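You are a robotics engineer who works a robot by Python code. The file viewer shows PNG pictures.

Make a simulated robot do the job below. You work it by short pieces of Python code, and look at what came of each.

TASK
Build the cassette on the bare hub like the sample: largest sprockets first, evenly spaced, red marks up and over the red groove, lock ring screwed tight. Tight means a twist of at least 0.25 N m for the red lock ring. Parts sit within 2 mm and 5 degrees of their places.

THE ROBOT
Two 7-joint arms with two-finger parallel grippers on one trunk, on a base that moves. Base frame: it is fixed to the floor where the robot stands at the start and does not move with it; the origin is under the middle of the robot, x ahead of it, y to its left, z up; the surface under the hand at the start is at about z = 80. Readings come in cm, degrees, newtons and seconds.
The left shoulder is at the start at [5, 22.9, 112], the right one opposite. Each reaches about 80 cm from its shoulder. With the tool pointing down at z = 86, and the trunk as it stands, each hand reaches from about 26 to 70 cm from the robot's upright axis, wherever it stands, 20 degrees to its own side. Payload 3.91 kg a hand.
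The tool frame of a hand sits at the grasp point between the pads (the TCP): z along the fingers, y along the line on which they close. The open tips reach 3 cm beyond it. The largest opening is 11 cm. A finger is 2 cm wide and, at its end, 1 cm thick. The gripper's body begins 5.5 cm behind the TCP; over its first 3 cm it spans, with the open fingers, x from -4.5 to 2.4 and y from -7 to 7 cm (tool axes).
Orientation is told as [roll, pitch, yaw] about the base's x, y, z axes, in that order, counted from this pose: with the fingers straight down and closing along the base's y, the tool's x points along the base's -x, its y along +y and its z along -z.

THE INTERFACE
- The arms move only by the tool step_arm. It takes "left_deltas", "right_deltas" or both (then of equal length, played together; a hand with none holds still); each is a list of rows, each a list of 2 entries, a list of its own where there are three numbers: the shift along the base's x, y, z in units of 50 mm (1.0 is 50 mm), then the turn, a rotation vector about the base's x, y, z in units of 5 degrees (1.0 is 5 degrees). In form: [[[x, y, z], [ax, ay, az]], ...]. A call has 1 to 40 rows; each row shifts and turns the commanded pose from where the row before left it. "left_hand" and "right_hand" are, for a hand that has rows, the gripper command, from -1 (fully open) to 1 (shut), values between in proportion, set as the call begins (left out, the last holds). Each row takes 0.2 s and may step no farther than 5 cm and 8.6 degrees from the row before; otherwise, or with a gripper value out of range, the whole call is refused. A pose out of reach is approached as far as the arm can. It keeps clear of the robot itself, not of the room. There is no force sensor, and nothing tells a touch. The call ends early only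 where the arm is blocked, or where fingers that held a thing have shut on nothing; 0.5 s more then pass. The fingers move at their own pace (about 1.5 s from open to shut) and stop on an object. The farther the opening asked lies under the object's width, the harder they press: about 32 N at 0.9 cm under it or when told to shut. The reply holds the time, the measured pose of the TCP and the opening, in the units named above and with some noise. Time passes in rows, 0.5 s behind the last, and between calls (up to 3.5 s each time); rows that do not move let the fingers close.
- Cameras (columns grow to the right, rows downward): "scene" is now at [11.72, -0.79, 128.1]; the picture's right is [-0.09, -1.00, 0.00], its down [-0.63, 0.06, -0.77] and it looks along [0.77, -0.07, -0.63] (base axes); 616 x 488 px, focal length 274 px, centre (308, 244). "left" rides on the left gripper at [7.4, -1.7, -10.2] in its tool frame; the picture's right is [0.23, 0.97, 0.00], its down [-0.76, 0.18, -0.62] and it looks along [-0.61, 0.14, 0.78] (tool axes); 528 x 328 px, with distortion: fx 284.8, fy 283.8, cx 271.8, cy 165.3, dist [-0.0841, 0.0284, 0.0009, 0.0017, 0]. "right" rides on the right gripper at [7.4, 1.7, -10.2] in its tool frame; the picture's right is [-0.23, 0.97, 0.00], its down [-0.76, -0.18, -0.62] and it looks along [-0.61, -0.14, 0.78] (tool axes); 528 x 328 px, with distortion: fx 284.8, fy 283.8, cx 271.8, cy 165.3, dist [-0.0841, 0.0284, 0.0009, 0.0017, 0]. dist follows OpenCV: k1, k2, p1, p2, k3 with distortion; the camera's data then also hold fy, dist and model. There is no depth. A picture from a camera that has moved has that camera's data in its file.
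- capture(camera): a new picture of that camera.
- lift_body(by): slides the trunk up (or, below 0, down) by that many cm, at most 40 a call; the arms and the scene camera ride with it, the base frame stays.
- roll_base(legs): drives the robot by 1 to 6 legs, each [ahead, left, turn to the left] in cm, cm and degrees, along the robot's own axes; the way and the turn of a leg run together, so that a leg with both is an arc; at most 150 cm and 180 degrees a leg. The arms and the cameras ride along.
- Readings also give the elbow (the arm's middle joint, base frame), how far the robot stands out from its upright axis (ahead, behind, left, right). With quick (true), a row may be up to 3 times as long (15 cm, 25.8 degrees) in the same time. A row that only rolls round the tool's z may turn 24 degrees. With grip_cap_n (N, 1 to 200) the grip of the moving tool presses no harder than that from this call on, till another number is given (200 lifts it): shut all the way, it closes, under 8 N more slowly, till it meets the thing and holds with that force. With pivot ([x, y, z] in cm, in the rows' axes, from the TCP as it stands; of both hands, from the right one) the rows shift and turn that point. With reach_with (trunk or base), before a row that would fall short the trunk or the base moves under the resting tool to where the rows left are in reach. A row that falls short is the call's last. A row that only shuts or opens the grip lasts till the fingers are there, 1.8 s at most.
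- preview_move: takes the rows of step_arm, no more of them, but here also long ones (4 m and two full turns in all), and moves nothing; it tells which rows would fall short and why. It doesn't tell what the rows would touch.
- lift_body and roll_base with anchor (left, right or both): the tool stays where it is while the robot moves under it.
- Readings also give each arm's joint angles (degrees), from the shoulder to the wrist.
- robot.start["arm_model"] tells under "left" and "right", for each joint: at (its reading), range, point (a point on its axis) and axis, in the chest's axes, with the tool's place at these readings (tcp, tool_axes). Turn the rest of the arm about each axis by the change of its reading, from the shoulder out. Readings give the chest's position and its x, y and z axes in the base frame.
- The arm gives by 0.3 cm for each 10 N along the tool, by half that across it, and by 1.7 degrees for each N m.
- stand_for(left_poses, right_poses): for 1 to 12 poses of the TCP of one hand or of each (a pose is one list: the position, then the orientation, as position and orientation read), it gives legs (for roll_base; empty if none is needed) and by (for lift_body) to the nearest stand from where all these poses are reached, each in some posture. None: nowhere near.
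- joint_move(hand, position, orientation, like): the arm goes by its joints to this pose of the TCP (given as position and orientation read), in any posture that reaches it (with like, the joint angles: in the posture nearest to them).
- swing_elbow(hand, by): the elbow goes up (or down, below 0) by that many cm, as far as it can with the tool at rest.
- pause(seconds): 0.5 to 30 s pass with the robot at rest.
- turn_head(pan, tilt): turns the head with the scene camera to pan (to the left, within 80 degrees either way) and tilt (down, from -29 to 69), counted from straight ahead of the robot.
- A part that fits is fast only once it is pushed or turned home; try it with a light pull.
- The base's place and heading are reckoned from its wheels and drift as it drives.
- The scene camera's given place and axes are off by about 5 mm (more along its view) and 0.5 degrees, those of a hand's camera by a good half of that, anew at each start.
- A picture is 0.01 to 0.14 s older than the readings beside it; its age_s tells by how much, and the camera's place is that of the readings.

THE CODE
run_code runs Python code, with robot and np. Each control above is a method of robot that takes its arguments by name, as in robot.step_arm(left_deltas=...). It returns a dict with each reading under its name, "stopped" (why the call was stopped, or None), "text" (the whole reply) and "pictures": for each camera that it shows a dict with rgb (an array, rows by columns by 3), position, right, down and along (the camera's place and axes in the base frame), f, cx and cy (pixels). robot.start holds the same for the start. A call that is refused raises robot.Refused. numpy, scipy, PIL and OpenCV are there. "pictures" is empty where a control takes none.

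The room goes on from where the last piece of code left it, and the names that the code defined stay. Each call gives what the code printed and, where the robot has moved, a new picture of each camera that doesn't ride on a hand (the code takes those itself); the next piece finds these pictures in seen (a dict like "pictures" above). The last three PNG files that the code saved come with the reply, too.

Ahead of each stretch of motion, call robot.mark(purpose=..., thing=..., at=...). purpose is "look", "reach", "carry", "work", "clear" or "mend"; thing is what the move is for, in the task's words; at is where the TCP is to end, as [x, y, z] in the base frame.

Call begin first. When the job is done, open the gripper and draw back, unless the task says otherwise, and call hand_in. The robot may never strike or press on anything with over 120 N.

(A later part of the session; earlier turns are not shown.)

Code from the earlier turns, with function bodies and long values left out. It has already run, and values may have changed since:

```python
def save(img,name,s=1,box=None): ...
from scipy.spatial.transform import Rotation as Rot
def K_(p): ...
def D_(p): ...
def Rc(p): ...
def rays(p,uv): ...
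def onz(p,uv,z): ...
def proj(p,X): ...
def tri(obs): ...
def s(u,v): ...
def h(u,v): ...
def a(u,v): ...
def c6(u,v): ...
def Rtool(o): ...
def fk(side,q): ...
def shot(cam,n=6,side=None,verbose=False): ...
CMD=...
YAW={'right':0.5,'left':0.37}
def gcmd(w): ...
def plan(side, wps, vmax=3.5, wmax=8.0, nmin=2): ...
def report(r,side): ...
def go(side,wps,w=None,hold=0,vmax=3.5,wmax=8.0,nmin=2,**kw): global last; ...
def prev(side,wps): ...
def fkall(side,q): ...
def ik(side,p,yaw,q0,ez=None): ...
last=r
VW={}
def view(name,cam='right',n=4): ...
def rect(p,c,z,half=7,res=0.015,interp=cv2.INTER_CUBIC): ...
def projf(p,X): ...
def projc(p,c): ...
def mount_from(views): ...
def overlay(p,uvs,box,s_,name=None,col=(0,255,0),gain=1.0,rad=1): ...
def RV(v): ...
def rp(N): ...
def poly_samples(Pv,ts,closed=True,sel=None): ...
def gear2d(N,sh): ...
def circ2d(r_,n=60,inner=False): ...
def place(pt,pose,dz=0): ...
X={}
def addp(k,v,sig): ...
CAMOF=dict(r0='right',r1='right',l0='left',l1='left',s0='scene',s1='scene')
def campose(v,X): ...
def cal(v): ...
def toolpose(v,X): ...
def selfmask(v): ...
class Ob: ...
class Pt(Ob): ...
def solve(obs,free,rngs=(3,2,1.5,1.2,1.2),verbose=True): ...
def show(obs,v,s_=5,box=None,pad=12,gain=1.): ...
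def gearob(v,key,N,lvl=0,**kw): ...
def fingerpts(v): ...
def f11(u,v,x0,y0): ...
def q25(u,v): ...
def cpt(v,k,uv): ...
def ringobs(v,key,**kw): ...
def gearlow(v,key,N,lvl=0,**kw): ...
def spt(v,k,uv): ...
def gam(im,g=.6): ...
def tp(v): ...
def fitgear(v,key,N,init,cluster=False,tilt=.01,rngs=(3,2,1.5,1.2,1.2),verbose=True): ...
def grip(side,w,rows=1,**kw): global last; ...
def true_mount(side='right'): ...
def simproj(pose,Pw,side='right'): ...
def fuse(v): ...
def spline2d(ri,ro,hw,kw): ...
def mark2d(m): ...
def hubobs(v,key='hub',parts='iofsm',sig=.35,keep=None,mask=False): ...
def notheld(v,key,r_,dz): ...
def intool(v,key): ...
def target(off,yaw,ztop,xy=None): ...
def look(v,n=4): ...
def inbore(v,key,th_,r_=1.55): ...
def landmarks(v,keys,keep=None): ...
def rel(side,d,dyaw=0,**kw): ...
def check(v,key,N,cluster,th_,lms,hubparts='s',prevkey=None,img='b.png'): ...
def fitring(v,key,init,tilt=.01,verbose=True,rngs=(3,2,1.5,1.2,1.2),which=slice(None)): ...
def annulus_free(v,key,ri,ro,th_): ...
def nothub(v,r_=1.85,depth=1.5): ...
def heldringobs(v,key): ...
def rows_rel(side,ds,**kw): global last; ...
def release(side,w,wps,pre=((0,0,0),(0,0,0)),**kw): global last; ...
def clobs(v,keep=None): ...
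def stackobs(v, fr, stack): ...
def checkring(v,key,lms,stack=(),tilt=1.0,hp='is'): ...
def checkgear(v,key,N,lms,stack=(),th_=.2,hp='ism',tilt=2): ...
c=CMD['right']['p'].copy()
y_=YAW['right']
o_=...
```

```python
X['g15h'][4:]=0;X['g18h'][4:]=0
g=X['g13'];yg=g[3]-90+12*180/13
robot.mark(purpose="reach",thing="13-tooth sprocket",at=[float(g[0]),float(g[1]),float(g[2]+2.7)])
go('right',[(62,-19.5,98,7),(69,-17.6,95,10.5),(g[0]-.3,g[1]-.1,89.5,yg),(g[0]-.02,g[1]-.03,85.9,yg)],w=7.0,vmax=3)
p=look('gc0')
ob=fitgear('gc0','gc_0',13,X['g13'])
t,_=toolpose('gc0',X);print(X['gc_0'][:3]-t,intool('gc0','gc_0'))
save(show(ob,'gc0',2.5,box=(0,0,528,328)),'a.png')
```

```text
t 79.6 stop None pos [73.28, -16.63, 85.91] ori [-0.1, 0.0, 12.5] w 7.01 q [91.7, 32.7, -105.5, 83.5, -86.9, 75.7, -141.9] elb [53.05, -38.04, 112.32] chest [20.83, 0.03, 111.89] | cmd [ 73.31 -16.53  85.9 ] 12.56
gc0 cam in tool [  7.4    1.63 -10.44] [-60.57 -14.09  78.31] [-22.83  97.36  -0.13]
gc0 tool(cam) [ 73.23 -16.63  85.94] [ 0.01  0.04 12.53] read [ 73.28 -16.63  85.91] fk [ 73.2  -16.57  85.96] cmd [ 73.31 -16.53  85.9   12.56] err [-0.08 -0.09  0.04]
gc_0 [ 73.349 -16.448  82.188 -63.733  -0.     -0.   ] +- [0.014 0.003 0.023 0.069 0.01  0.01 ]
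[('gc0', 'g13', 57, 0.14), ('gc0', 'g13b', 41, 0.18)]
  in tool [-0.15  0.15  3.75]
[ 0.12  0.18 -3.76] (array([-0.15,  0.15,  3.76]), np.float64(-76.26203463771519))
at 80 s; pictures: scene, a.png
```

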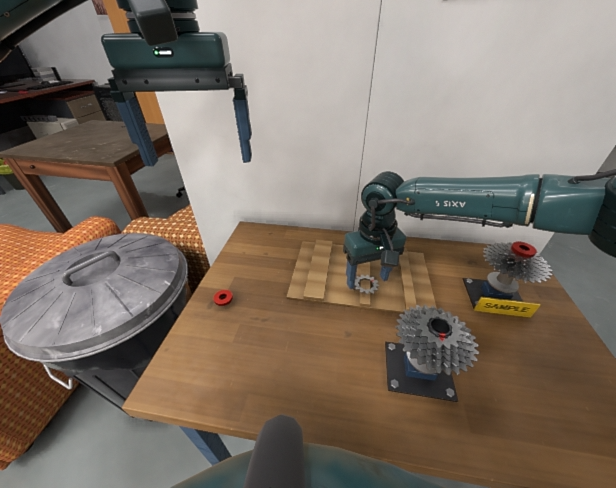

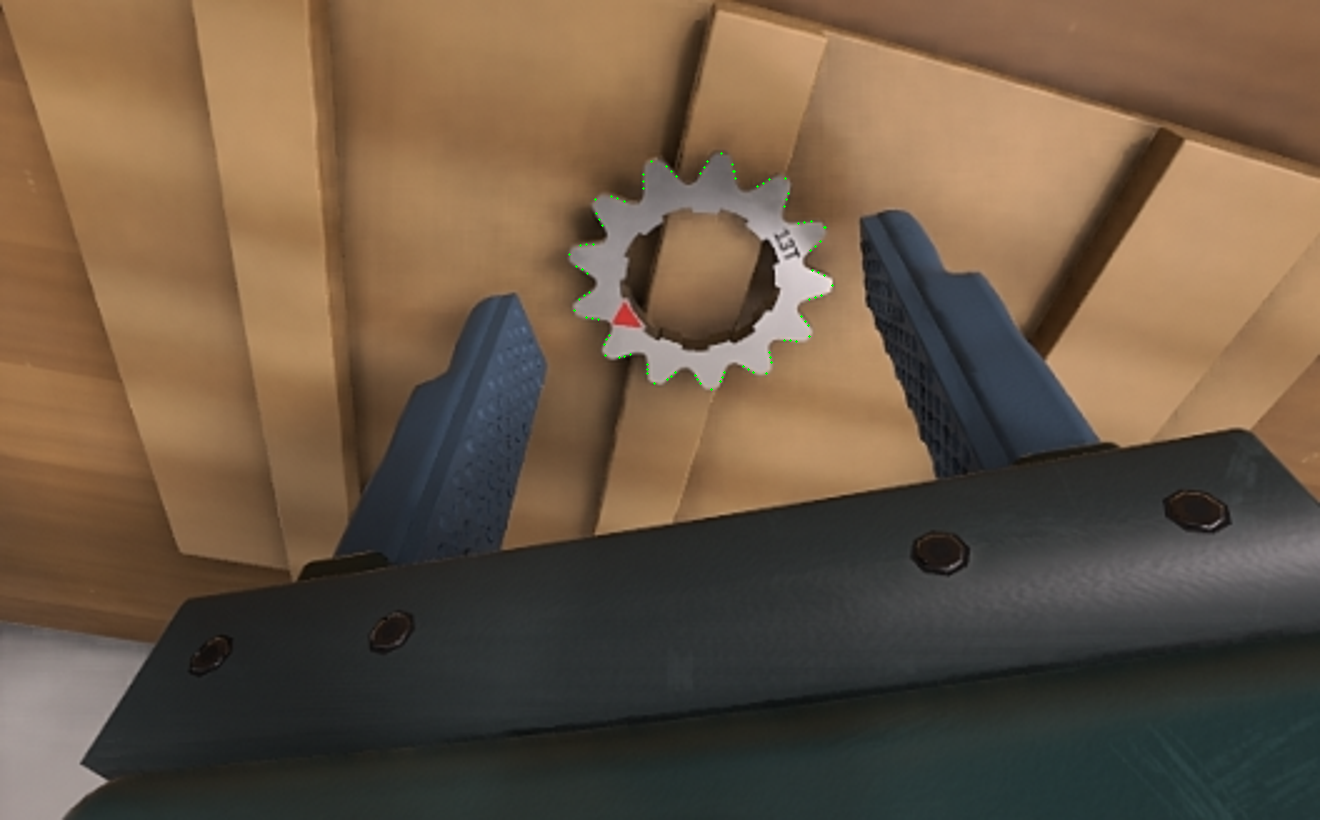

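```python
rel('right',[0.04,.17,-1.08],vmax=1.0)
grip('right',4.4,grip_cap_n=32)
p=look('gc1')
ob=fitgear('gc1','gc_1',13,X['gc_0'],tilt=3)
off,dph=intool('gc1','gc_1');print(off,dph)
save(show(ob,'gc1',2.5,box=(0,0,528,328)),'a.png')
if 5.2<last['right_grip_width']<5.9 and 2.4<off[2]<2.85 and abs(off[0])<.3:
    yw=(X['hub'][3]+.0-dph+180)%360-180
    T=target(off,yw,X['hub'][2]+.5+.3)-np.array([.08,.12,.08,0]);print(T)
    c=CMD['right']['p'].copy();y_=YAW['right']
    robot.mark(purpose="carry",thing="13-tooth sprocket onto the hub",at=[54.5,-21.6,95.7])
    go('right',[(c[0],c[1],87,y_),(71,-17.2,93.5,y_-30),(65,-18.8,97.8,y_-68),(T[0]+1.5,T[1]+.3,97.8,yw+3),(T[0]+.2,T[1],T[2]+.5,yw),tuple(T)],vmax=2.8,wmax=8.4)
    ogc2=checkgear('gc2','gc_2',13,[],stack=[('g18h',18),('g15h',15)],th_=.5)
```

```text
t 80.6 stop None pos [73.36, -16.34, 84.79] ori [-0.1, 0.0, 12.6] w 7.01 q [91.0, 31.6, -106.8, 82.3, -86.9, 74.0, -142.1] elb [53.44, -37.26, 111.86] chest [20.79, 0.05, 112.06] | cmd [ 73.35 -16.36  84.82] 12.56
t 81.3 stop None pos [73.36, -16.33, 84.79] ori [-0.1, 0.0, 12.6] w 5.41 q [91.0, 31.6, -106.8, 82.2, -86.9, 74.1, -142.1] elb [53.44, -37.26, 111.86] chest [20.78, 0.06, 112.06] | cmd [ 73.35 -16.36  84.82] 12.56
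gc1 cam in tool [  7.26   1.62 -10.34] [-60.61 -14.13  78.27] [-22.73  97.39  -0.03]
gc1 tool(cam) [ 73.4  -16.34  84.75] [-0.03  0.08 12.6 ] read [ 73.36 -16.33  84.79] fk [ 73.38 -16.31  84.74] cmd [ 73.35 -16.36  84.82  12.56] err [ 0.04  0.02 -0.07]
gc_1 [ 73.283 -16.388  82.058 -63.136  -0.157   0.152] +- [0.017 0.004 0.027 0.095 0.277 0.249]
[('gc1', 'g13', 50, 0.14), ('gc1', 'g13b', 35, 0.28)]
  in tool [ 0.12 -0.02  2.69]
[ 0.12 -0.02  2.69] -75.73703139129462
[  54.36  -21.8    96.37 -117.89]
t 85.6 stop None pos [54.56, -21.78, 96.41] ori [-0.2, 0.1, -117.9] w 5.41 q [114.5, 60.5, -109.5, 131.1, -79.5, 83.8, 6.3] elb [41.92, -48.96, 118.29] chest [20.87, 0.08, 112.01] | cmd [ 54.36 -21.8   96.37] -117.89
gc2 cam in tool [  7.36   1.75 -10.34] [-60.77 -14.2   78.14] [-22.75  97.38   0.01]
gc2 tool(cam) [ 54.6  -21.74  96.48] [  -0.24    0.07 -117.88] read [ 54.56 -21.78  96.41] fk [ 54.57 -21.7   96.56] cmd [  54.36  -21.8    96.37 -117.89] err [0.24 0.06 0.11]
  in tool [ 0.09 -0.03  2.74]
v_gc2 [ 0.104  0.045 -0.004 -0.001 -0.034 -0.017] +- [0.015 0.014 0.011 0.05  0.05  0.032]
gc_2 [ 54.721 -21.598  93.731 166.444   0.329  -0.153] +- [0.013 0.014 0.031 0.109 0.3   0.288]
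[('gc2', 'hi', 43, 0.16), ('gc2', 'hs', 17, 0.3), ('gc2', 'hm', 11, 0.15), ('gc2', 'g15', 10, 0.3), ('gc2', 'g18', 20, 0.29), ('gc2', 'g21', 29, 0.15), ('gc2', 'g24', 30, 0.14), ('gc2', 'g28', 81, 0.14), ('gc2', 'g13', 39, 0.15), ('gc2', 'g13b', 31, 0.2)]
OFFSET [ 0.238 -0.026  0.77   0.067] tilt [ 0.329 -0.153] intool (array([ 0.086, -0.027,  2.743]), np.float64(284.33884822185513)) arm err [0.349 0.107 0.103]
direct [ 0.24  -0.024  0.779 -0.036]
at 86 s; pictures: scene, a.png, b.png
```

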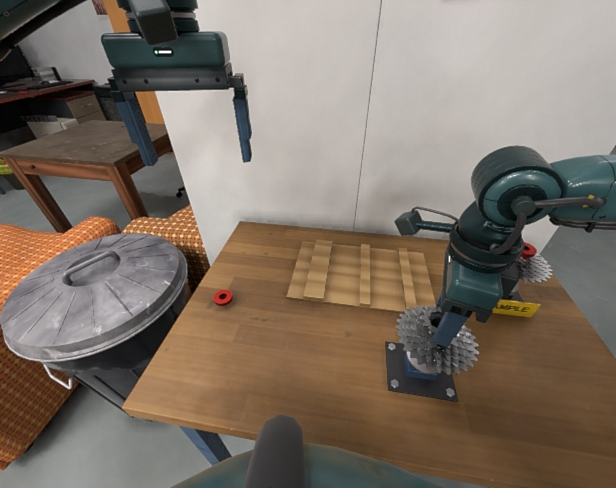

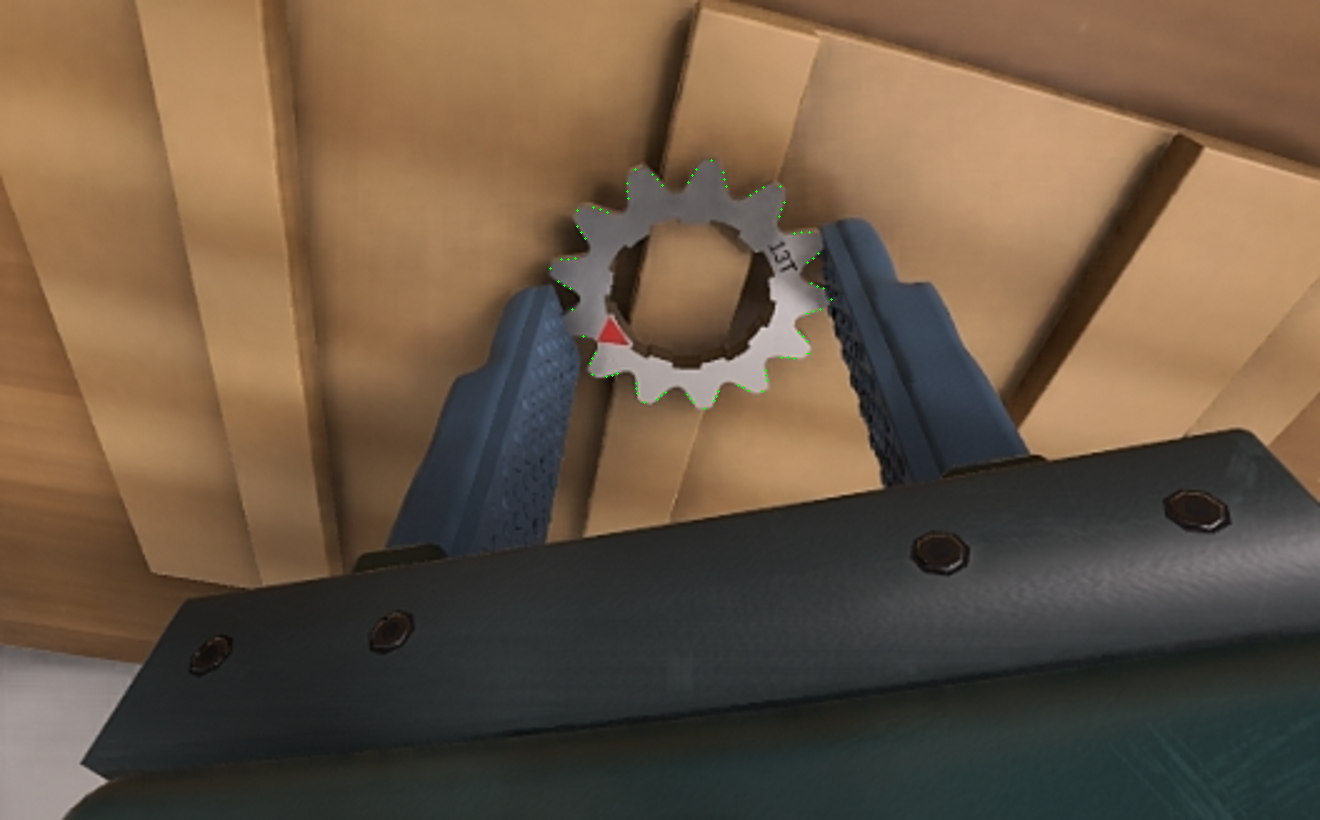

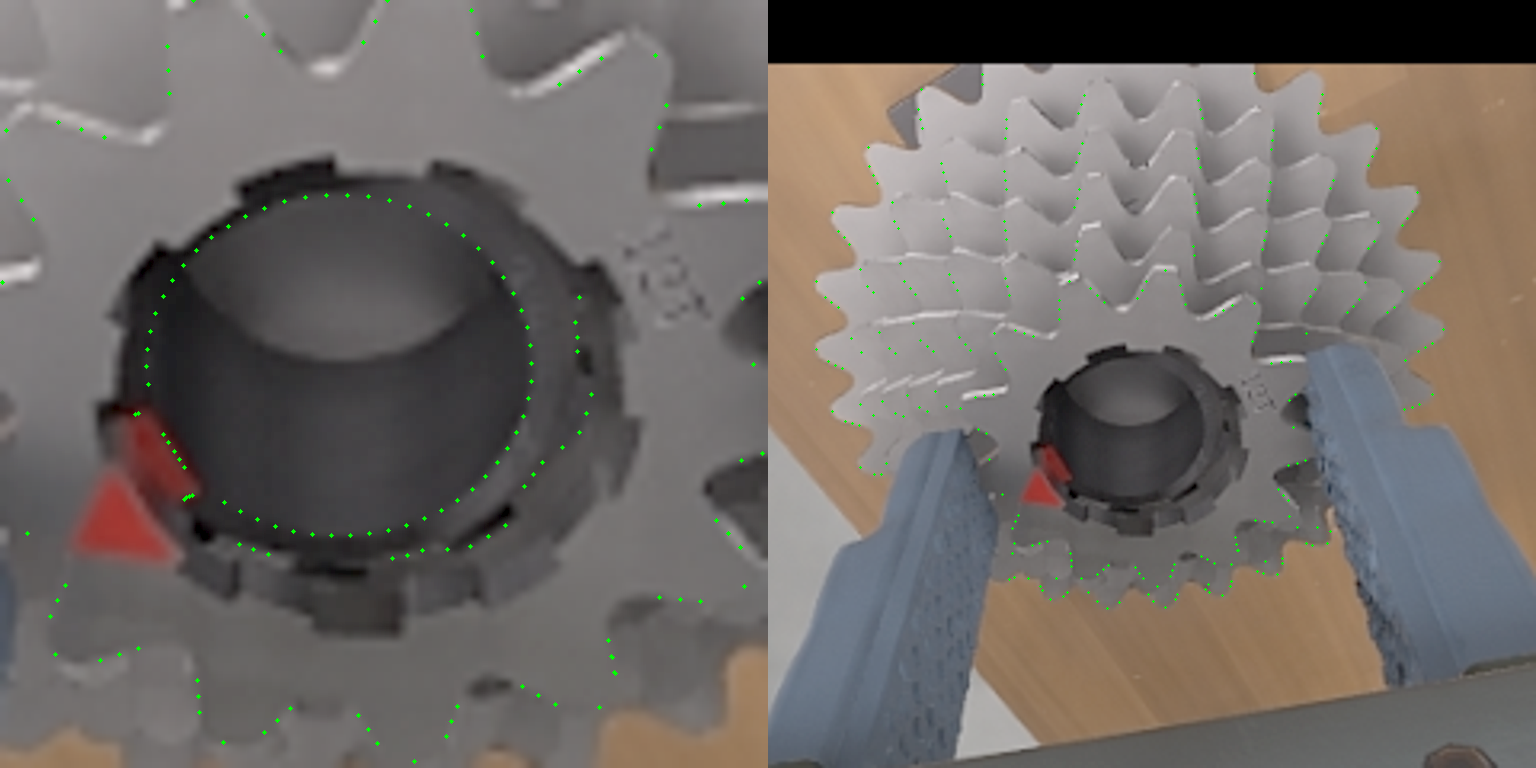

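```python
rows_rel('right',[[-.17,.04,-.04],[-.10,.02,-.06]])
ogc3=checkgear('gc3','gc_3',13,[],stack=[('g18h',18),('g15h',15)],th_=.5)
```

```text
t 86.3 stop None pos [54.17, -21.92, 96.32] ori [-0.2, 0.2, -117.9] w 5.41 q [114.4, 61.1, -109.6, 131.9, -79.8, 83.7, 6.5] elb [41.61, -49.29, 117.93] chest [20.86, 0.07, 112.01] | cmd [ 54.09 -21.74  96.27] -117.89
gc3 cam in tool [  7.49   1.77 -10.25] [-60.87 -14.09  78.08] [-22.53  97.43   0.02]
gc3 tool(cam) [ 54.25 -21.84  96.33] [  -0.27    0.14 -117.82] read [ 54.17 -21.92  96.32] fk [ 54.21 -21.8   96.39] cmd [  54.09  -21.74   96.27 -117.89] err [ 0.16 -0.1   0.06]
  in tool [ 0.09 -0.03  2.75]
v_gc3 [ 0.094  0.068 -0.032 -0.017 -0.024 -0.022] +- [0.015 0.015 0.011 0.051 0.051 0.032]
gc_3 [ 54.352 -21.672  93.554 166.525   0.139  -0.122] +- [0.015 0.018 0.038 0.124 0.329 0.329]
[('gc3', 'hi', 19, 0.15), ('gc3', 'hs', 21, 0.29), ('gc3', 'hm', 20, 0.15), ('gc3', 'g15', 9, 0.15), ('gc3', 'g18', 18, 0.29), ('gc3', 'g21', 24, 0.15), ('gc3', 'g24', 30, 0.15), ('gc3', 'g28', 78, 0.15), ('gc3', 'g13', 33, 0.14), ('gc3', 'g13b', 29, 0.17)]
OFFSET [-0.13  -0.101  0.593  0.149] tilt [ 0.139 -0.122] intool (array([ 0.086, -0.027,  2.746]), np.float64(284.36824987032435)) arm err [ 0.251 -0.031  0.029]
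direct [-0.134 -0.097  0.587  0.392]
at 86 s; pictures: scene, b.png
```

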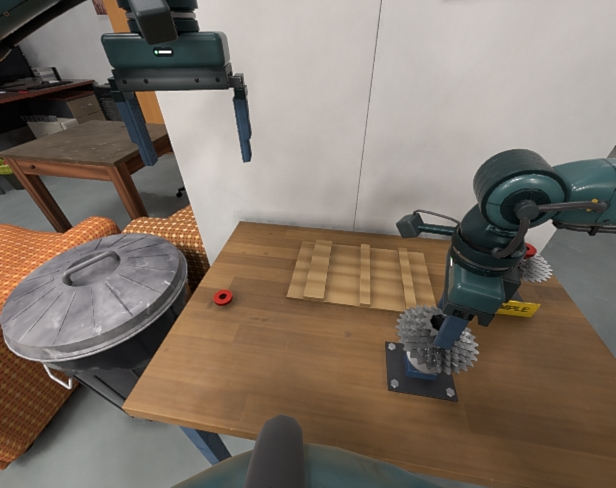

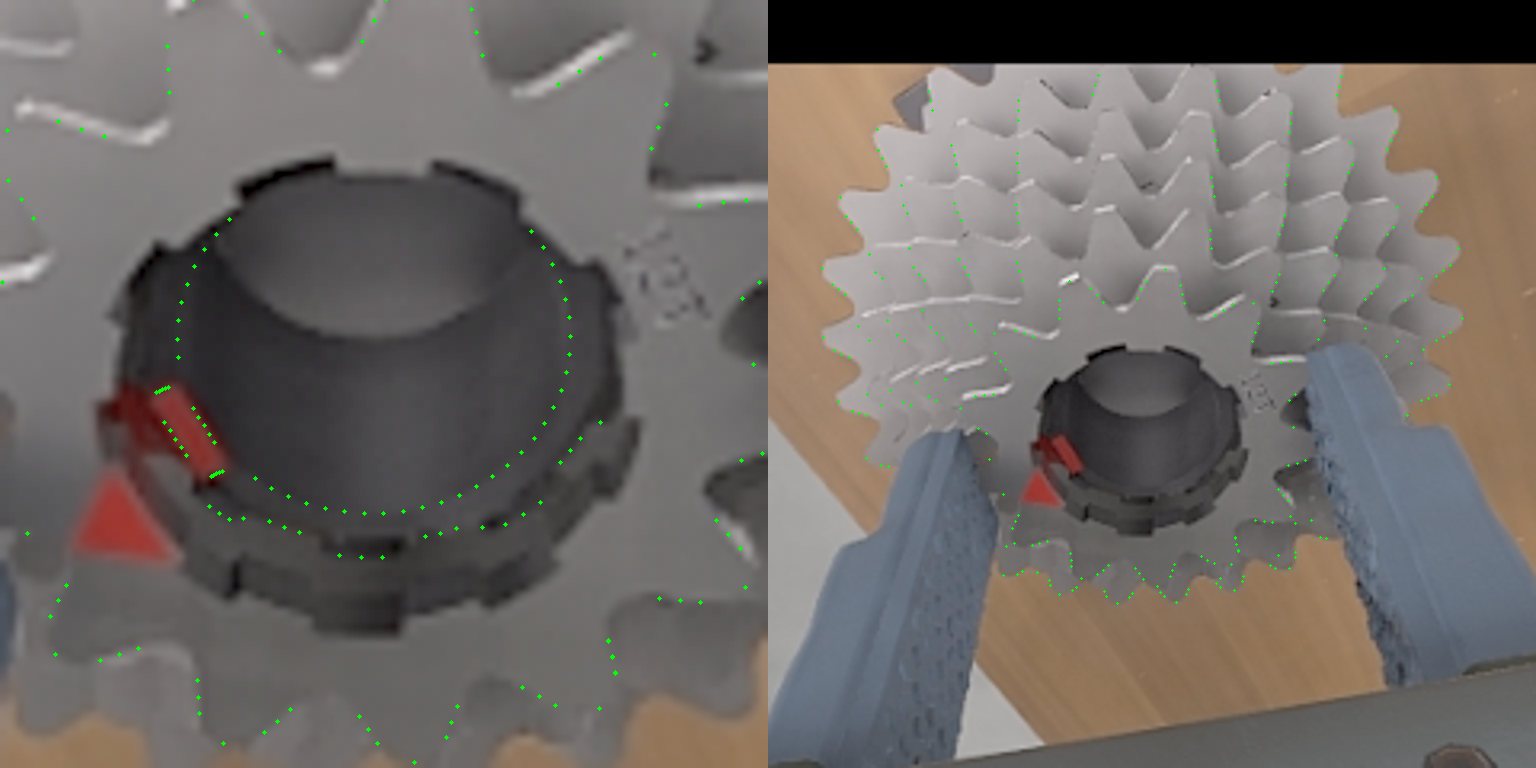

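```python
rows_rel('right',[[.09,.05,-.02],[.04,.03,-.08]])
ogc4=checkgear('gc4','gc_4',13,[],stack=[('g18h',18),('g15h',15)],th_=.5)
```

```text
t 87.0 stop None pos [54.45, -21.69, 96.13] ori [-0.2, 0.1, -117.8] w 5.41 q [114.0, 60.8, -109.7, 131.8, -80.2, 83.4, 6.6] elb [41.52, -48.7, 118.25] chest [20.87, 0.07, 112.01] | cmd [ 54.22 -21.66  96.17] -117.89
gc4 cam in tool [  7.28   1.6  -10.25] [-60.69 -14.12  78.22] [-22.64  97.4    0.02]
gc4 tool(cam) [ 54.37 -21.69  96.11] [  -0.25    0.12 -117.74] read [ 54.45 -21.69  96.13] fk [ 54.28 -21.69  96.16] cmd [  54.22  -21.66   96.17 -117.89] err [ 0.14 -0.03 -0.06]
  in tool [ 0.15 -0.01  2.65]
v_gc4 [ 0.069  0.013 -0.027 -0.031 -0.038 -0.024] +- [0.014 0.014 0.01  0.05  0.05  0.033]
gc_4 [ 54.532 -21.49   93.488 166.725  -0.664  -0.01 ] +- [0.013 0.015 0.033 0.122 0.32  0.329]
[('gc4', 'hi', 37, 0.16), ('gc4', 'hs', 6, 0.29), ('gc4', 'hm', 20, 0.01), ('gc4', 'g15', 7, 0.29), ('gc4', 'g18', 18, 0.3), ('gc4', 'g21', 23, 0.16), ('gc4', 'g24', 32, 0.15), ('gc4', 'g28', 75, 0.15), ('gc4', 'g13', 38, 0.33), ('gc4', 'g13b', 34, 0.66)]
OFFSET [0.049 0.082 0.527 0.348] tilt [-0.664 -0.01 ] intool (array([0.209, 0.001, 2.599]), np.float64(284.4853917007398)) arm err [ 0.217 -0.022 -0.084]
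direct [0.047 0.082 0.524 0.504]
at 87 s; pictures: scene, b.png
```

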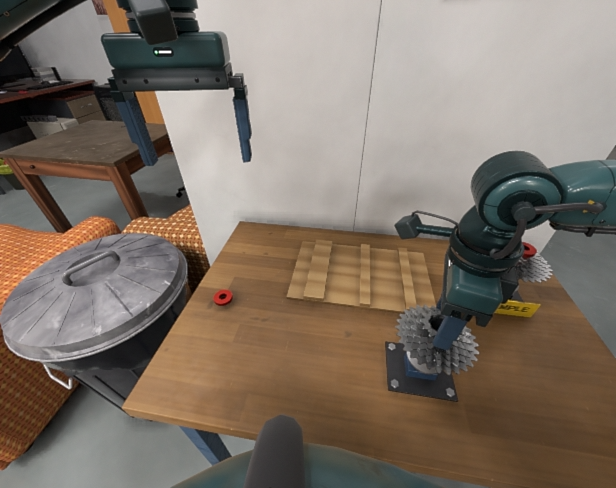

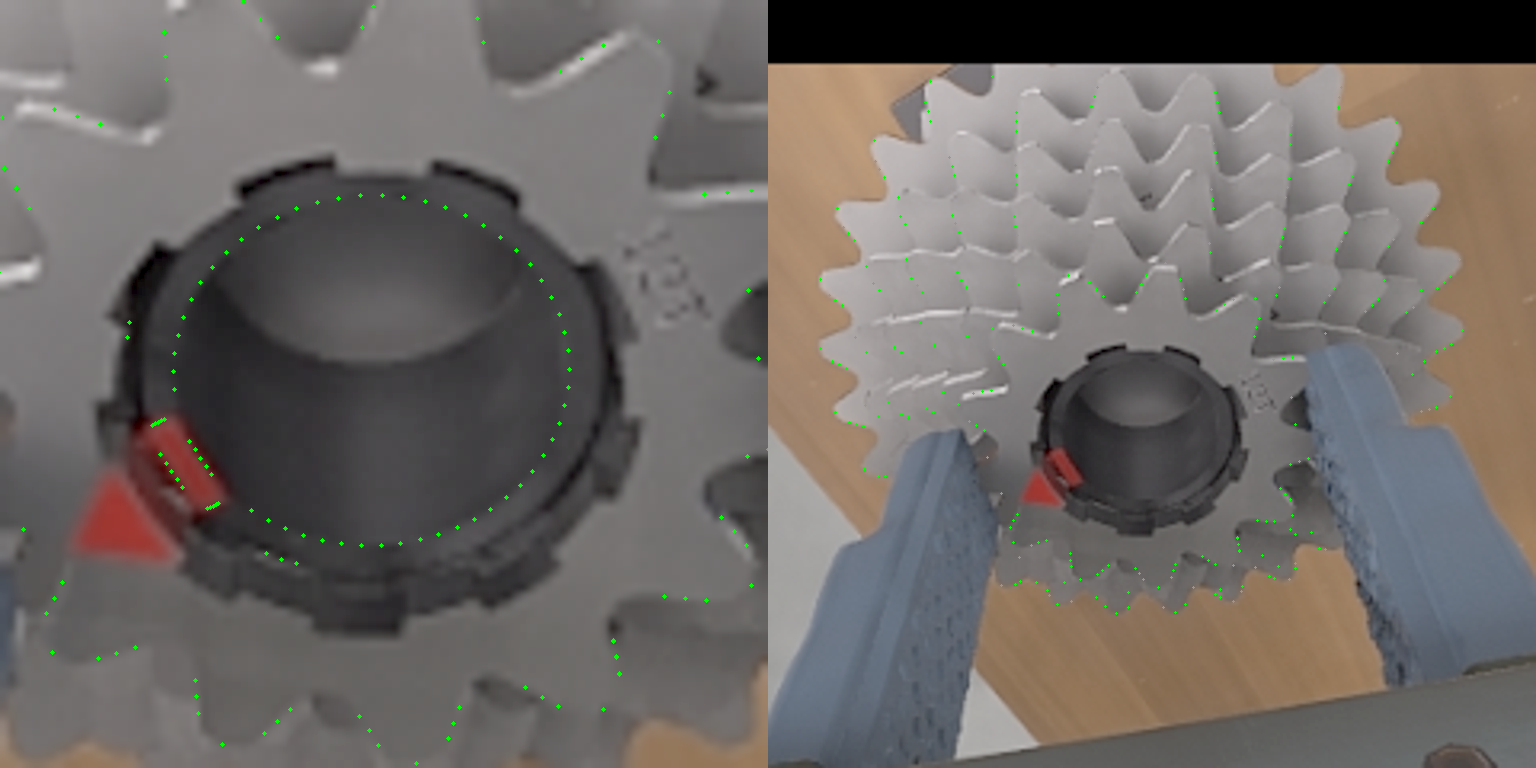

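```python
off=np.array([.09,-.026,2.735])
rows_rel('right',[[0,.02,-.12],[0,0,-.14],[0,0,-.14],[0,0,-.1]])
ogc5=checkgear('gc5','gc_5',13,[],stack=[('g18h',18),('g15h',15)],th_=.5,hp='im')
t,Rt=toolpose('gc5',X);print(t+Rt@off-X['hub'][:3])
```

```text
t 88.1 stop None pos [54.36, -21.72, 95.75] ori [-0.1, 0.2, -117.9] w 5.41 q [113.6, 60.8, -109.9, 132.1, -81.0, 83.1, 7.1] elb [41.84, -48.79, 117.87] chest [20.88, 0.07, 112.01] | cmd [ 54.22 -21.64  95.67] -117.89
gc5 cam in tool [  7.38   1.6  -10.34] [-60.74 -14.07  78.18] [-22.86  97.35  -0.25]
gc5 tool(cam) [ 54.32 -21.69  95.79] [  -0.03    0.14 -117.9 ] read [ 54.36 -21.72  95.75] fk [ 54.25 -21.69  95.84] cmd [  54.22  -21.64   95.67 -117.89] err [ 0.09 -0.05  0.12]
  in tool [ 0.1  -0.02  2.71]
v_gc5 [ 0.099  0.019 -0.046 -0.029 -0.019 -0.012] +- [0.014 0.014 0.011 0.05  0.049 0.034]
gc_5 [ 54.454 -21.569  93.031 166.451   0.197  -0.313] +- [0.013 0.016 0.036 0.123 0.331 0.339]
[('gc5', 'hi', 45, 0.15), ('gc5', 'hm', 11, 0.15), ('gc5', 'g15', 6, 0.3), ('gc5', 'g18', 19, 0.3), ('gc5', 'g21', 27, 0.29), ('gc5', 'g24', 24, 0.14), ('gc5', 'g28', 74, 0.15), ('gc5', 'g13', 30, 0.15), ('gc5', 'g13b', 36, 0.22)]
OFFSET [-0.029  0.003  0.07   0.074] tilt [ 0.197 -0.313] intool (array([ 0.103, -0.019,  2.713]), np.float64(284.3625617962153)) arm err [ 0.196 -0.033  0.074]
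direct [-0.028  0.002  0.066 -0.032]
[-0.04 -0.01  0.05]
at 88 s; pictures: scene, b.png
```

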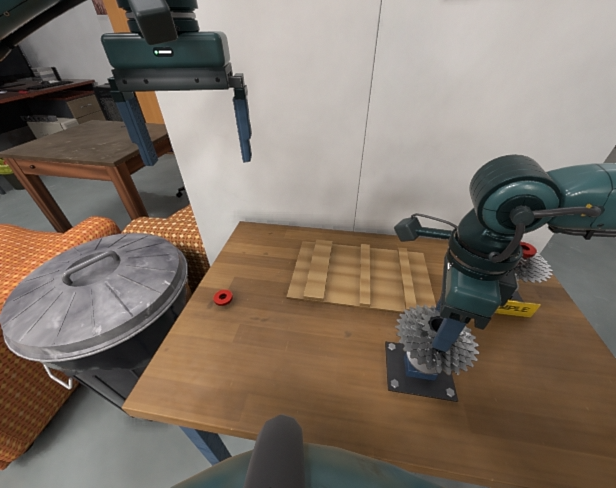

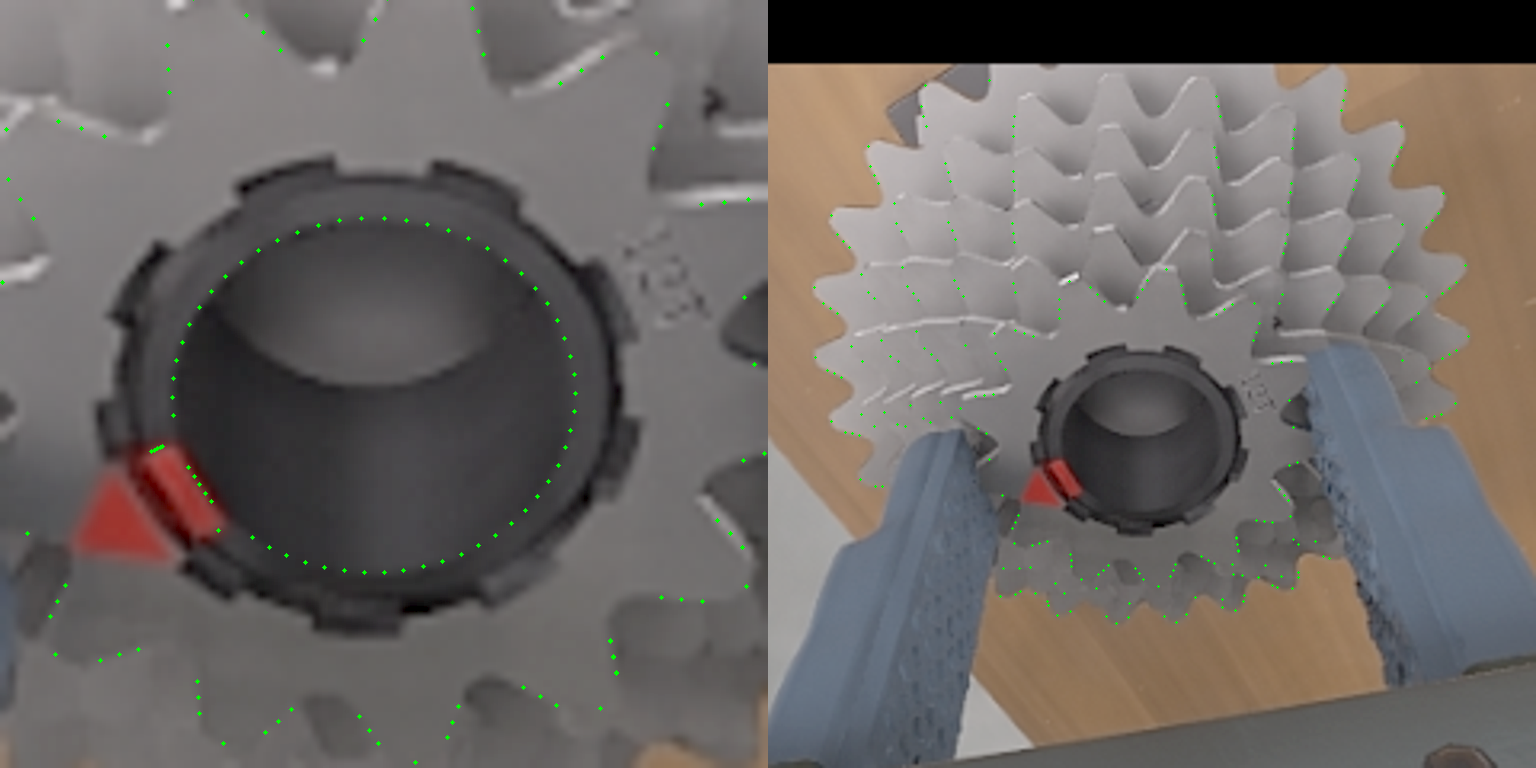

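```python
c=CMD['right']['p'].copy();y_=YAW['right']
robot.mark(purpose="clear",thing="13-tooth sprocket",at=[54.3,-21.7,98.5])
release('right',6.8,[(c[0],c[1],98.5,y_)],pre=[(0,0,0),(0,0,0)],vmax=2.5)
p=look('gc6')
addp('g13h',np.r_[X['hub']+[0,0,.03,0],0,0],[1,1,1,5,4,4])
o_=[gearob('gc6','g13h',13),gearlow('gc6','g13h',13)]+hubobs('gc6',parts='im')+stackobs('gc6',notheld('gc6','g13h',3.0,0),[('g18h',18),('g15h',15)])
solve(o_,['v_gc6','g13h'],rngs=(2.5,2,1.5,1.2));print(X['g13h'][:4]-X['hub'])
save(gam(show(o_,'gc6',5,box=(160,0,400,190))),'a.png')
VW['s2']=shot('scene');CAMOF['s2']='scene'
VW['l2']=shot('left');CAMOF['l2']='left'
Lr=tri([(cal('l2'),q25(727,130)),(cal('l0'),h(529,310)),(cal('s2'),(223.3,295.7)),(cal('r0'),h(1044,279))]);print(Lr)
save(np.hstack([overlay(VW['s2'],[],(203,277,243,317),16),overlay(VW['l2'],[],(271,32,311,72),16)]),'b.png')
print(last['left_position'],last['left_orientation'],last['left_joint angles'])
lx,ly=Lr[0][:2]
prev('left',[(lx,ly,90,0),(lx,ly,83.5,0),(lx,ly,90,20),(66,-1,100,100),(60,-10,100,150)])
ql=np.array(last['left_joint angles'])
for p_,yw in [((lx,ly,83.5),90),((54.5,-21.6,97),200),((54.5,-21.6,96),0)]:
    for ez in [108,114,120,126]: print(p_,yw,ez,*ik('left',np.array(p_),yw,ql+[0,0,0,0,0,0,yw],ez))
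prev('right',[(62,-5,99,-60),(lx,ly,88,-20),(lx,ly,83.5,-20)])
print(robot.stand_for(left_poses=[[lx,ly,83.5,0,0,90],[54.5,-21.6,97,0,0,170],[54.5,-21.6,96,0,0,0]])['text'])
print(robot.stand_for(right_poses=[[lx,ly,83.5,0,0,-20],[54.5,-21.6,97,0,0,170],[54.5,-21.6,96,0,0,0]])['text'])
```

```text
t 89.8 stop None pos [54.35, -21.7, 98.56] ori [-0.1, 0.2, -117.9] w 6.84 q [117.7, 60.5, -108.6, 131.3, -76.2, 85.6, 6.3] elb [41.33, -48.54, 119.35] chest [20.83, -0.08, 112.07] | cmd [ 54.22 -21.64  98.5 ] -117.89
gc6 cam in tool [  7.35   1.57 -10.24] [-60.92 -14.12  78.03] [-22.79  97.37  -0.15]
gc6 tool(cam) [ 54.29 -21.65  98.51] [  -0.05    0.11 -117.83] read [ 54.35 -21.7   98.56] fk [ 54.23 -21.62  98.52] cmd [  54.22  -21.64   98.5  -117.89] err [ 0.07 -0.01  0.01]
v_gc6 [ 0.084 -0.004  0.039 -0.042 -0.041 -0.037] +- [0.013 0.012 0.011 0.038 0.038 0.027]
g13h [ 54.528 -21.486  93.111 166.436  -0.332   0.209] +- [0.013 0.017 0.043 0.145 0.464 0.491]
[('gc6', 'g13', 34, 0.27), ('gc6', 'g13b', 41, 0.59), ('gc6', 'hi', 47, 0.15), ('gc6', 'hm', 20, 0.15), ('gc6', 'g15', 10, 0.44), ('gc6', 'g18', 29, 0.29), ('gc6', 'g21', 40, 0.15), ('gc6', 'g24', 30, 0.15), ('gc6', 'g28', 87, 0.14)]
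[0.05 0.09 0.15 0.06]
(array([72.95, 15.07, 81.16]), [array([-0.1, -0.7]), array([0.2, 0.1]), array([-0.4,  0.6]), array([-0.5,  1.1])])
[67.71, 10.78, 116.81] [0.0, 0.1, 0.3] [110.8, 23.1, -76.2, 78.6, -74.1, 114.5, -118.7]
every row is in reach
(np.float64(72.9472134511104), np.float64(15.066837625927667), 83.5) 90 108 [ 82.11  30.04 -95.36  81.23 -95.41  79.8  -38.42] 2.842170943040401e-14 [ 53.05  36.93 108.  ]
(np.float64(72.9472134511104), np.float64(15.066837625927667), 83.5) 90 114 [  95.84   26.51 -117.07   81.23  -80.43   66.82  -38.91] 2.842170943040401e-14 [ 54.    35.38 114.  ]
(np.float64(72.9472134511104), np.float64(15.066837625927667), 83.5) 90 120 [ 108.37   17.25 -139.72   81.23  -59.8    52.41  -44.94] 1.5987211554602254e-14 [ 54.49  31.1  120.  ]
(np.float64(72.9472134511104), np.float64(15.066837625927667), 83.5) 90 126 [ 111.7    12.96 -147.     81.26  -50.93   47.85  -49.  ] 0.007540754922132464 [ 54.48  29.04 121.7 ]
(54.5, -21.6, 97) 200 108 [ 95.5  -23.   -87.6   68.87 -85.44  90.93 111.63] 0.4103016114967275 [ 53.33   9.19 114.75]
(54.5, -21.6, 97) 200 114 [ 97.38 -23.   -89.43  68.8  -82.91  89.21 111.43] 0.3992855739916834 [ 53.23   9.19 115.59]
(54.5, -21.6, 97) 200 120 [ 99.29 -23.   -91.29  68.82 -80.31  87.43 111.17] 0.40203181032523716 [ 53.11   9.18 116.44]
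(54.5, -21.6, 97) 200 126 [101.09 -23.   -93.04  68.92 -77.88  85.72 110.89] 0.4174421467632534 [ 52.97   9.19 117.24]
(54.5, -21.6, 96) 0 108 [ 93.75 -23.   -87.84  69.08 -87.09  90.79 -88.23] 0.3986041187521252 [ 53.4    9.19 113.9 ]
(54.5, -21.6, 96) 0 114 [ 95.7  -23.   -89.72  69.03 -84.48  89.   -88.38] 0.3892317753235801 [ 53.33   9.19 114.77]
(54.5, -21.6, 96) 0 120 [ 97.66 -23.   -91.61  69.06 -81.84  87.16 -88.59] 0.39444217346365207 [ 53.22   9.19 115.65]
(54.5, -21.6, 96) 0 126 [ 99.47 -23.   -93.36  69.17 -79.4   85.43 -88.83] 0.41233855856827617 [ 53.11   9.19 116.45]
right hand would fall short: row 2, 3 (row 2: the arm would meet the other arm; short by 18.0 cm and 29.0 degrees; no clear posture reaches the last pose from here; it does with the base 10.0 cm ahead and 0.0 to the left; it does with the tool turned by [6.0, -14.0, 0.0] degrees about the base axes; with reach_with the robot looks for a place from which the rows are in reach)
legs: [[0.0, -7.5, 0.0]]
by: 0.0
legs: [[0.0, 15.0, 0.0], [0.0, 0.0, 15.0]]
by: 0.0
at 90 s; pictures: scene, a.png, b.png
```

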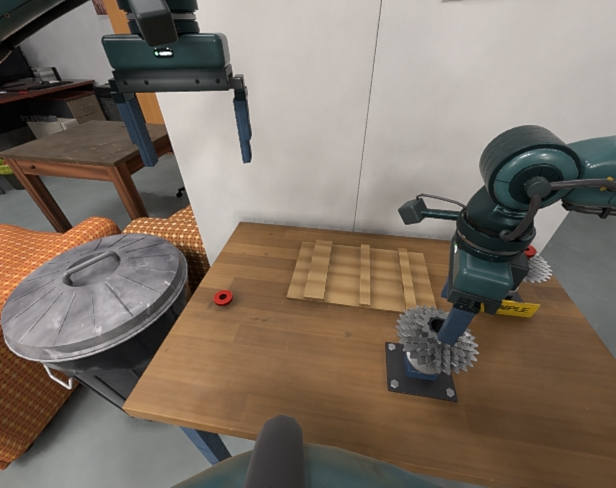

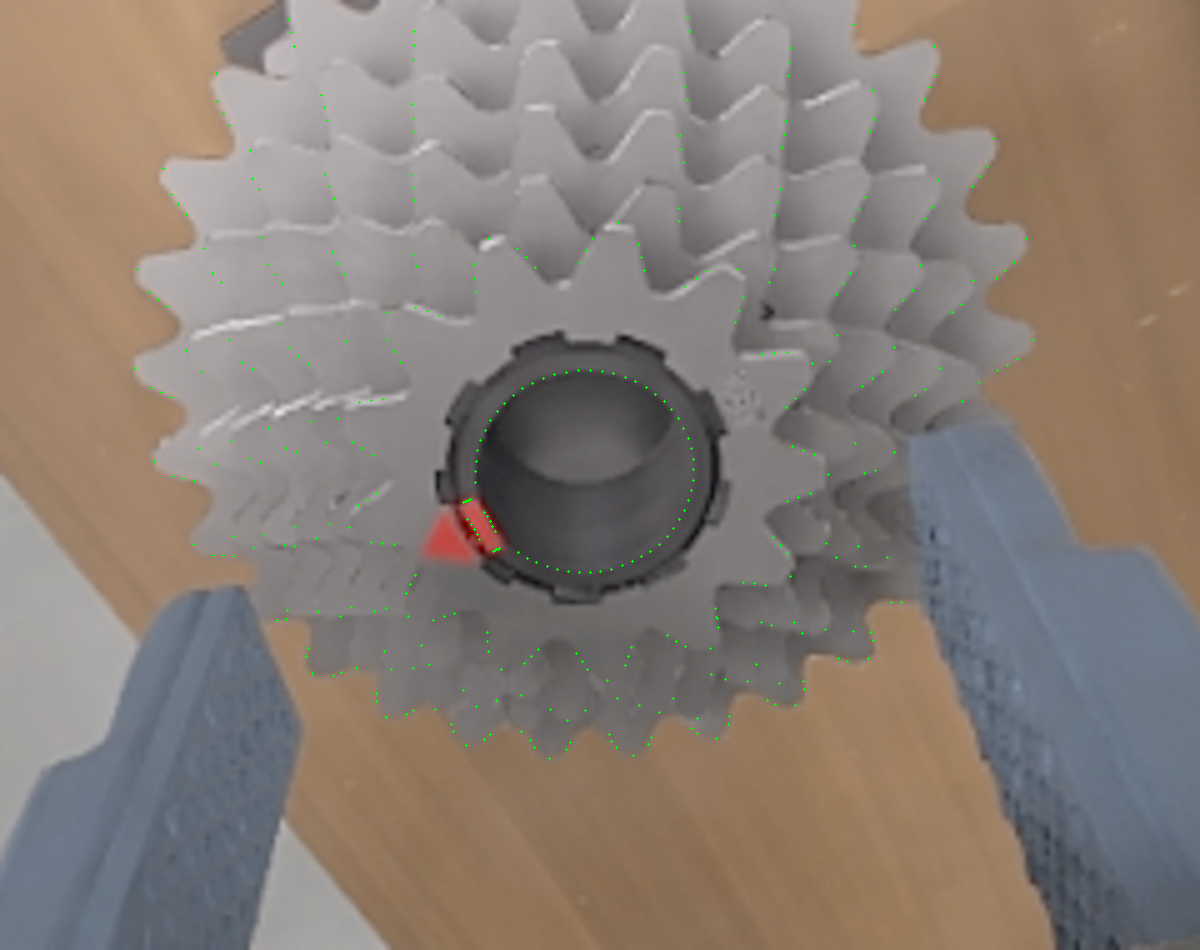

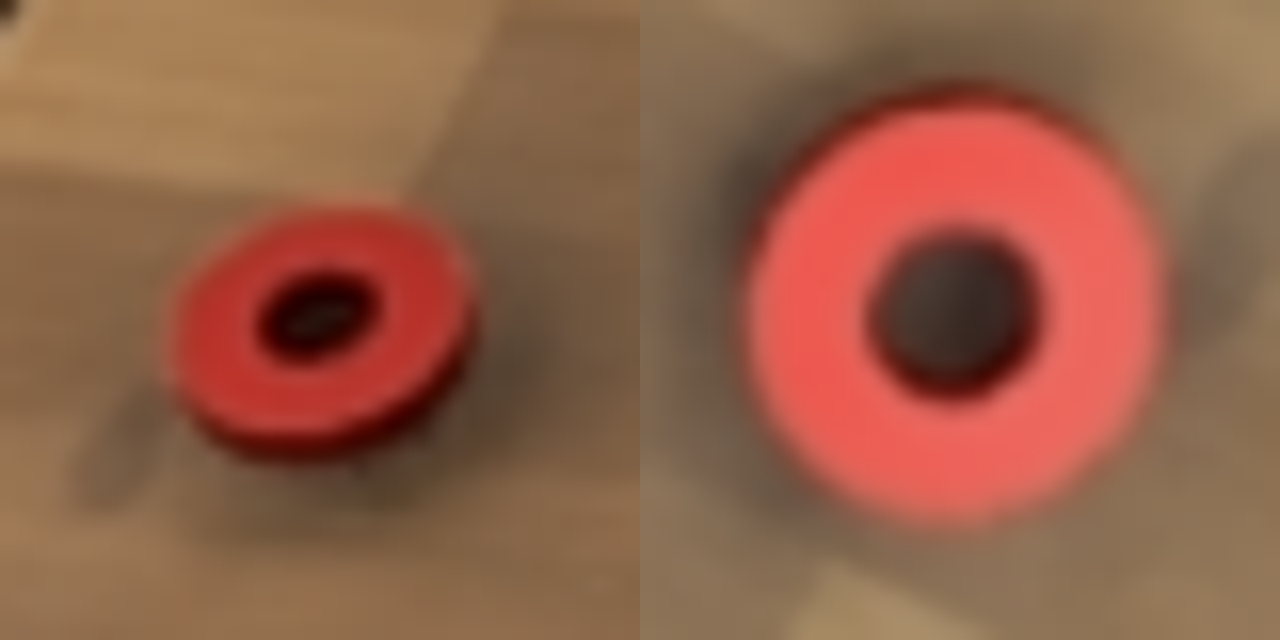

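```python
VW['l2'].update(tcp=np.array(last['left_position']),ori=np.array(last['left_orientation']),w=11.02,q=np.array(last['left_joint angles']))
robot.mark(purpose="reach",thing="red lock ring",at=[67.7,3.3,116.8])
r=robot.roll_base(legs=[[0,-7.5,0]]);last=r
print(r['text'])
for s_ in ('left','right'):
    CMD[s_]['p']=np.array(r[s_+'_position']);
YAW['left']=r['left_orientation'][2];YAW['right']=r['right_orientation'][2]
CAMOF['l3']='left';CAMOF['s3']='scene'
view('l3','left');view('r3','right');view('s3','scene')
save(VW['l3']['rgb'],'a.png',2);save(VW['r3']['rgb'],'b.png',2)
prev('right',[(53,-36,104,-118),(49,-50,108,-118)])
prev('left',[(lx,ly,90,115),(lx,ly,83.5,115),(lx,ly,90,120),(64,-3,99,190)])
```

```text
clock: 91.4
left_position: [67.66, 3.46, 116.73]
left_orientation: [0.0, 0.1, 0.3]
left_grip_width: 11.02
left_joint angles: [110.8, 23.1, -76.2, 78.5, -74.1, 114.5, -118.7]
left_elbow: [52.58, 26.05, 122.9]
right_position: [54.29, -29.07, 98.54]
right_orientation: [-0.1, 0.2, -117.9]
right_grip_width: 6.84
right_joint angles: [117.7, 60.5, -108.6, 131.2, -76.2, 85.6, 6.3]
right_elbow: [41.4, -56.48, 119.22]
trunk travel left (down, up): [-34.0, 16.3]
robot x, y, heading: [20.59, -7.35, 0.3]
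stands out: [51.5, 29.5, 40.2, 55.3]
chest position: [20.84, -7.42, 112.03]
chest axes: [[1.0, 0.0076, 0.0], [-0.0076, 1.0, 0.0002], [0.0, -0.0002, 1.0]]
head pan, tilt: [-5.1, 39.3]
l3 cam in tool [  7.53  -1.77 -10.43] [-60.74  14.22  78.15] [22.95 97.33  0.12]
r3 cam in tool [  7.46   1.75 -10.36] [-60.81 -14.06  78.13] [-22.75  97.38  -0.19]
every row is in reach
every row is in reach
at 91 s; pictures: scene, a.png, b.png
```

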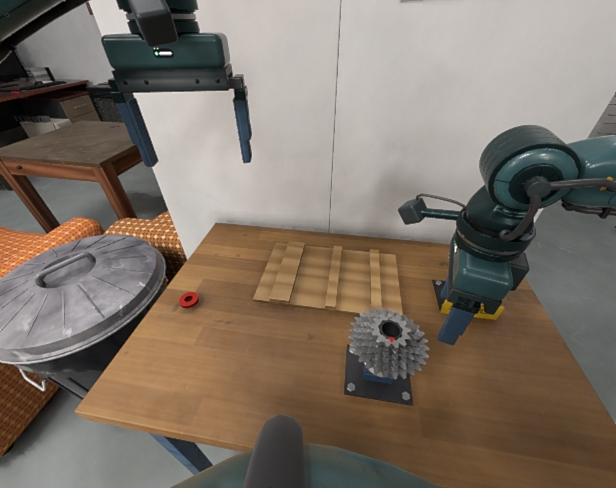

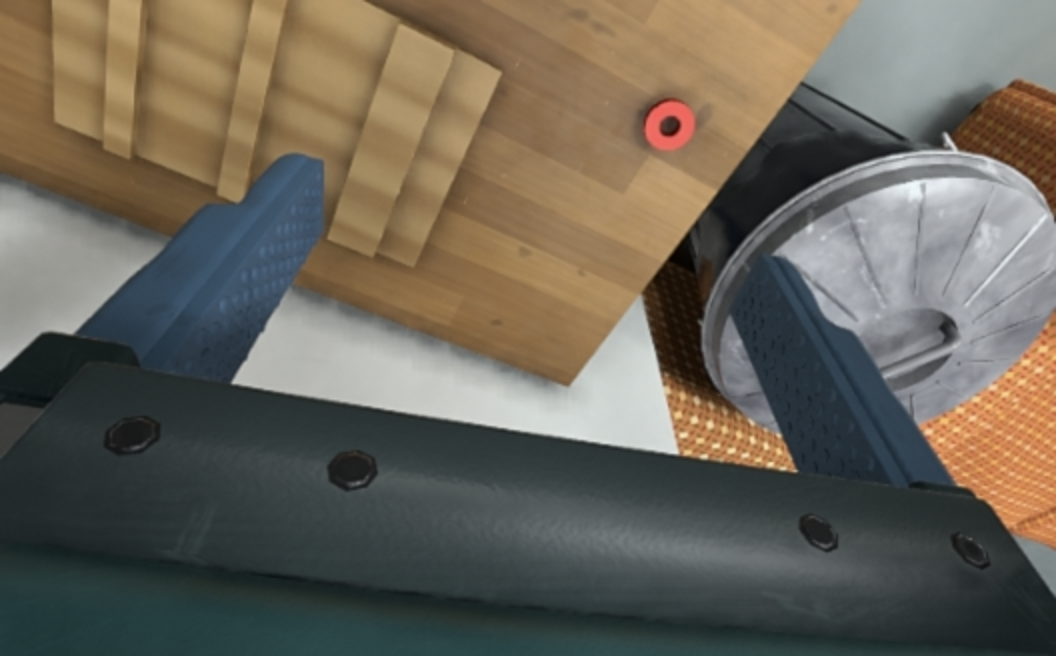

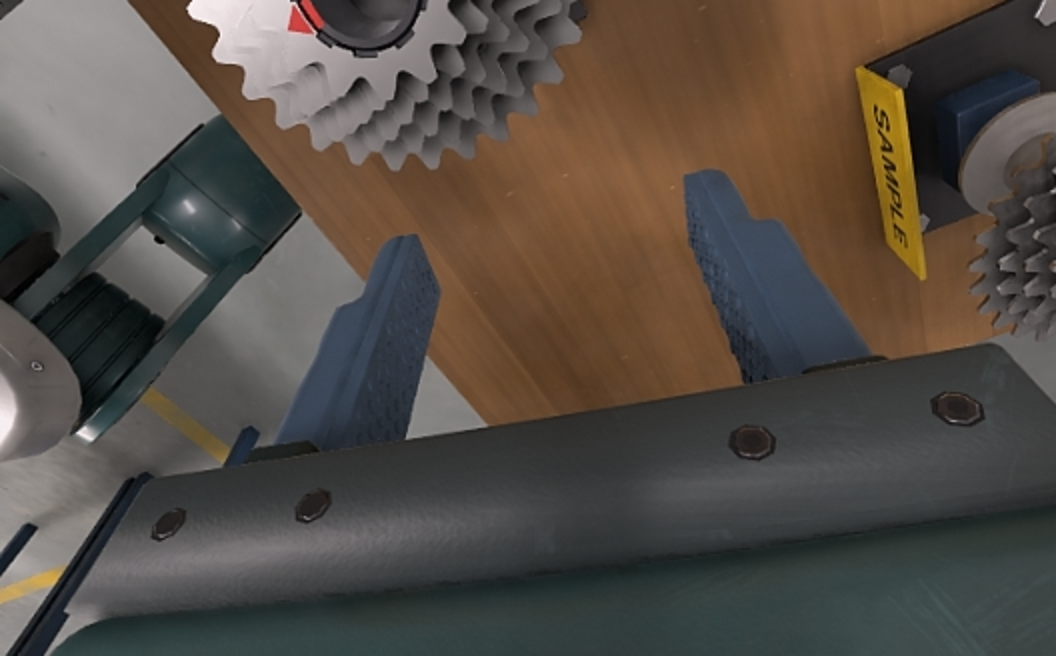

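```python
CH=np.array([20.83,-7.38,112.02]);RCH=Rot.from_euler('z',0.42,degrees=True).as_matrix()
rowsL,pathL=plan('left',[(lx-1.5,ly-3,98,80),(lx,ly,87.5,115)],vmax=3,wmax=8.4)
rowsR,pathR=plan('right',[(53,-36,104,YAW['right']),(49,-51,108,YAW['right'])],vmax=2.0)
print(len(rowsL),len(rowsR))
n=max(len(rowsL),len(rowsR));Z=[[0,0,0],[0,0,0]]
robot.mark(purpose="reach",thing="red lock ring",at=[float(lx),float(ly),83.9])
last=robot.step_arm(left_deltas=rowsL+[Z]*(n-len(rowsL)),right_deltas=rowsR+[Z]*(n-len(rowsR)),left_hand=gcmd(6.0))
for s_,pa in (('left',pathL),('right',pathR)):
    CMD[s_]['p']=pa[-1,:3].copy();YAW[s_]=float(pa[-1,3]);report(last,s_)
CAMOF['lr0']='left';p=view('lr0','left')
save(p['rgb'],'a.png',2.5)
```

```text
16 15
t 95.5 stop None pos [72.72, 15.33, 87.49] ori [-0.1, 0.1, 115.4] w 5.95 q [94.4, 40.0, -107.2, 85.8, -85.5, 75.8, -20.3] elb [50.64, 34.54, 113.76] chest [20.8, -7.41, 112.25] | cmd [72.95 15.07 87.5 ] 115.0
t 95.5 stop None pos [48.94, -50.91, 107.94] ori [-0.1, 0.2, -117.9] w 6.84 q [92.2, 96.8, -61.6, 119.3, -74.1, 116.3, -35.4] elb [24.19, -61.07, 112.96] chest [20.8, -7.41, 112.25] | cmd [ 49. -51. 108.] -117.9
lr0 cam in tool [  7.44  -1.63 -10.25] [-60.69  14.2   78.2 ] [22.73 97.38 -0.05]
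at 96 s; pictures: scene, a.png
```

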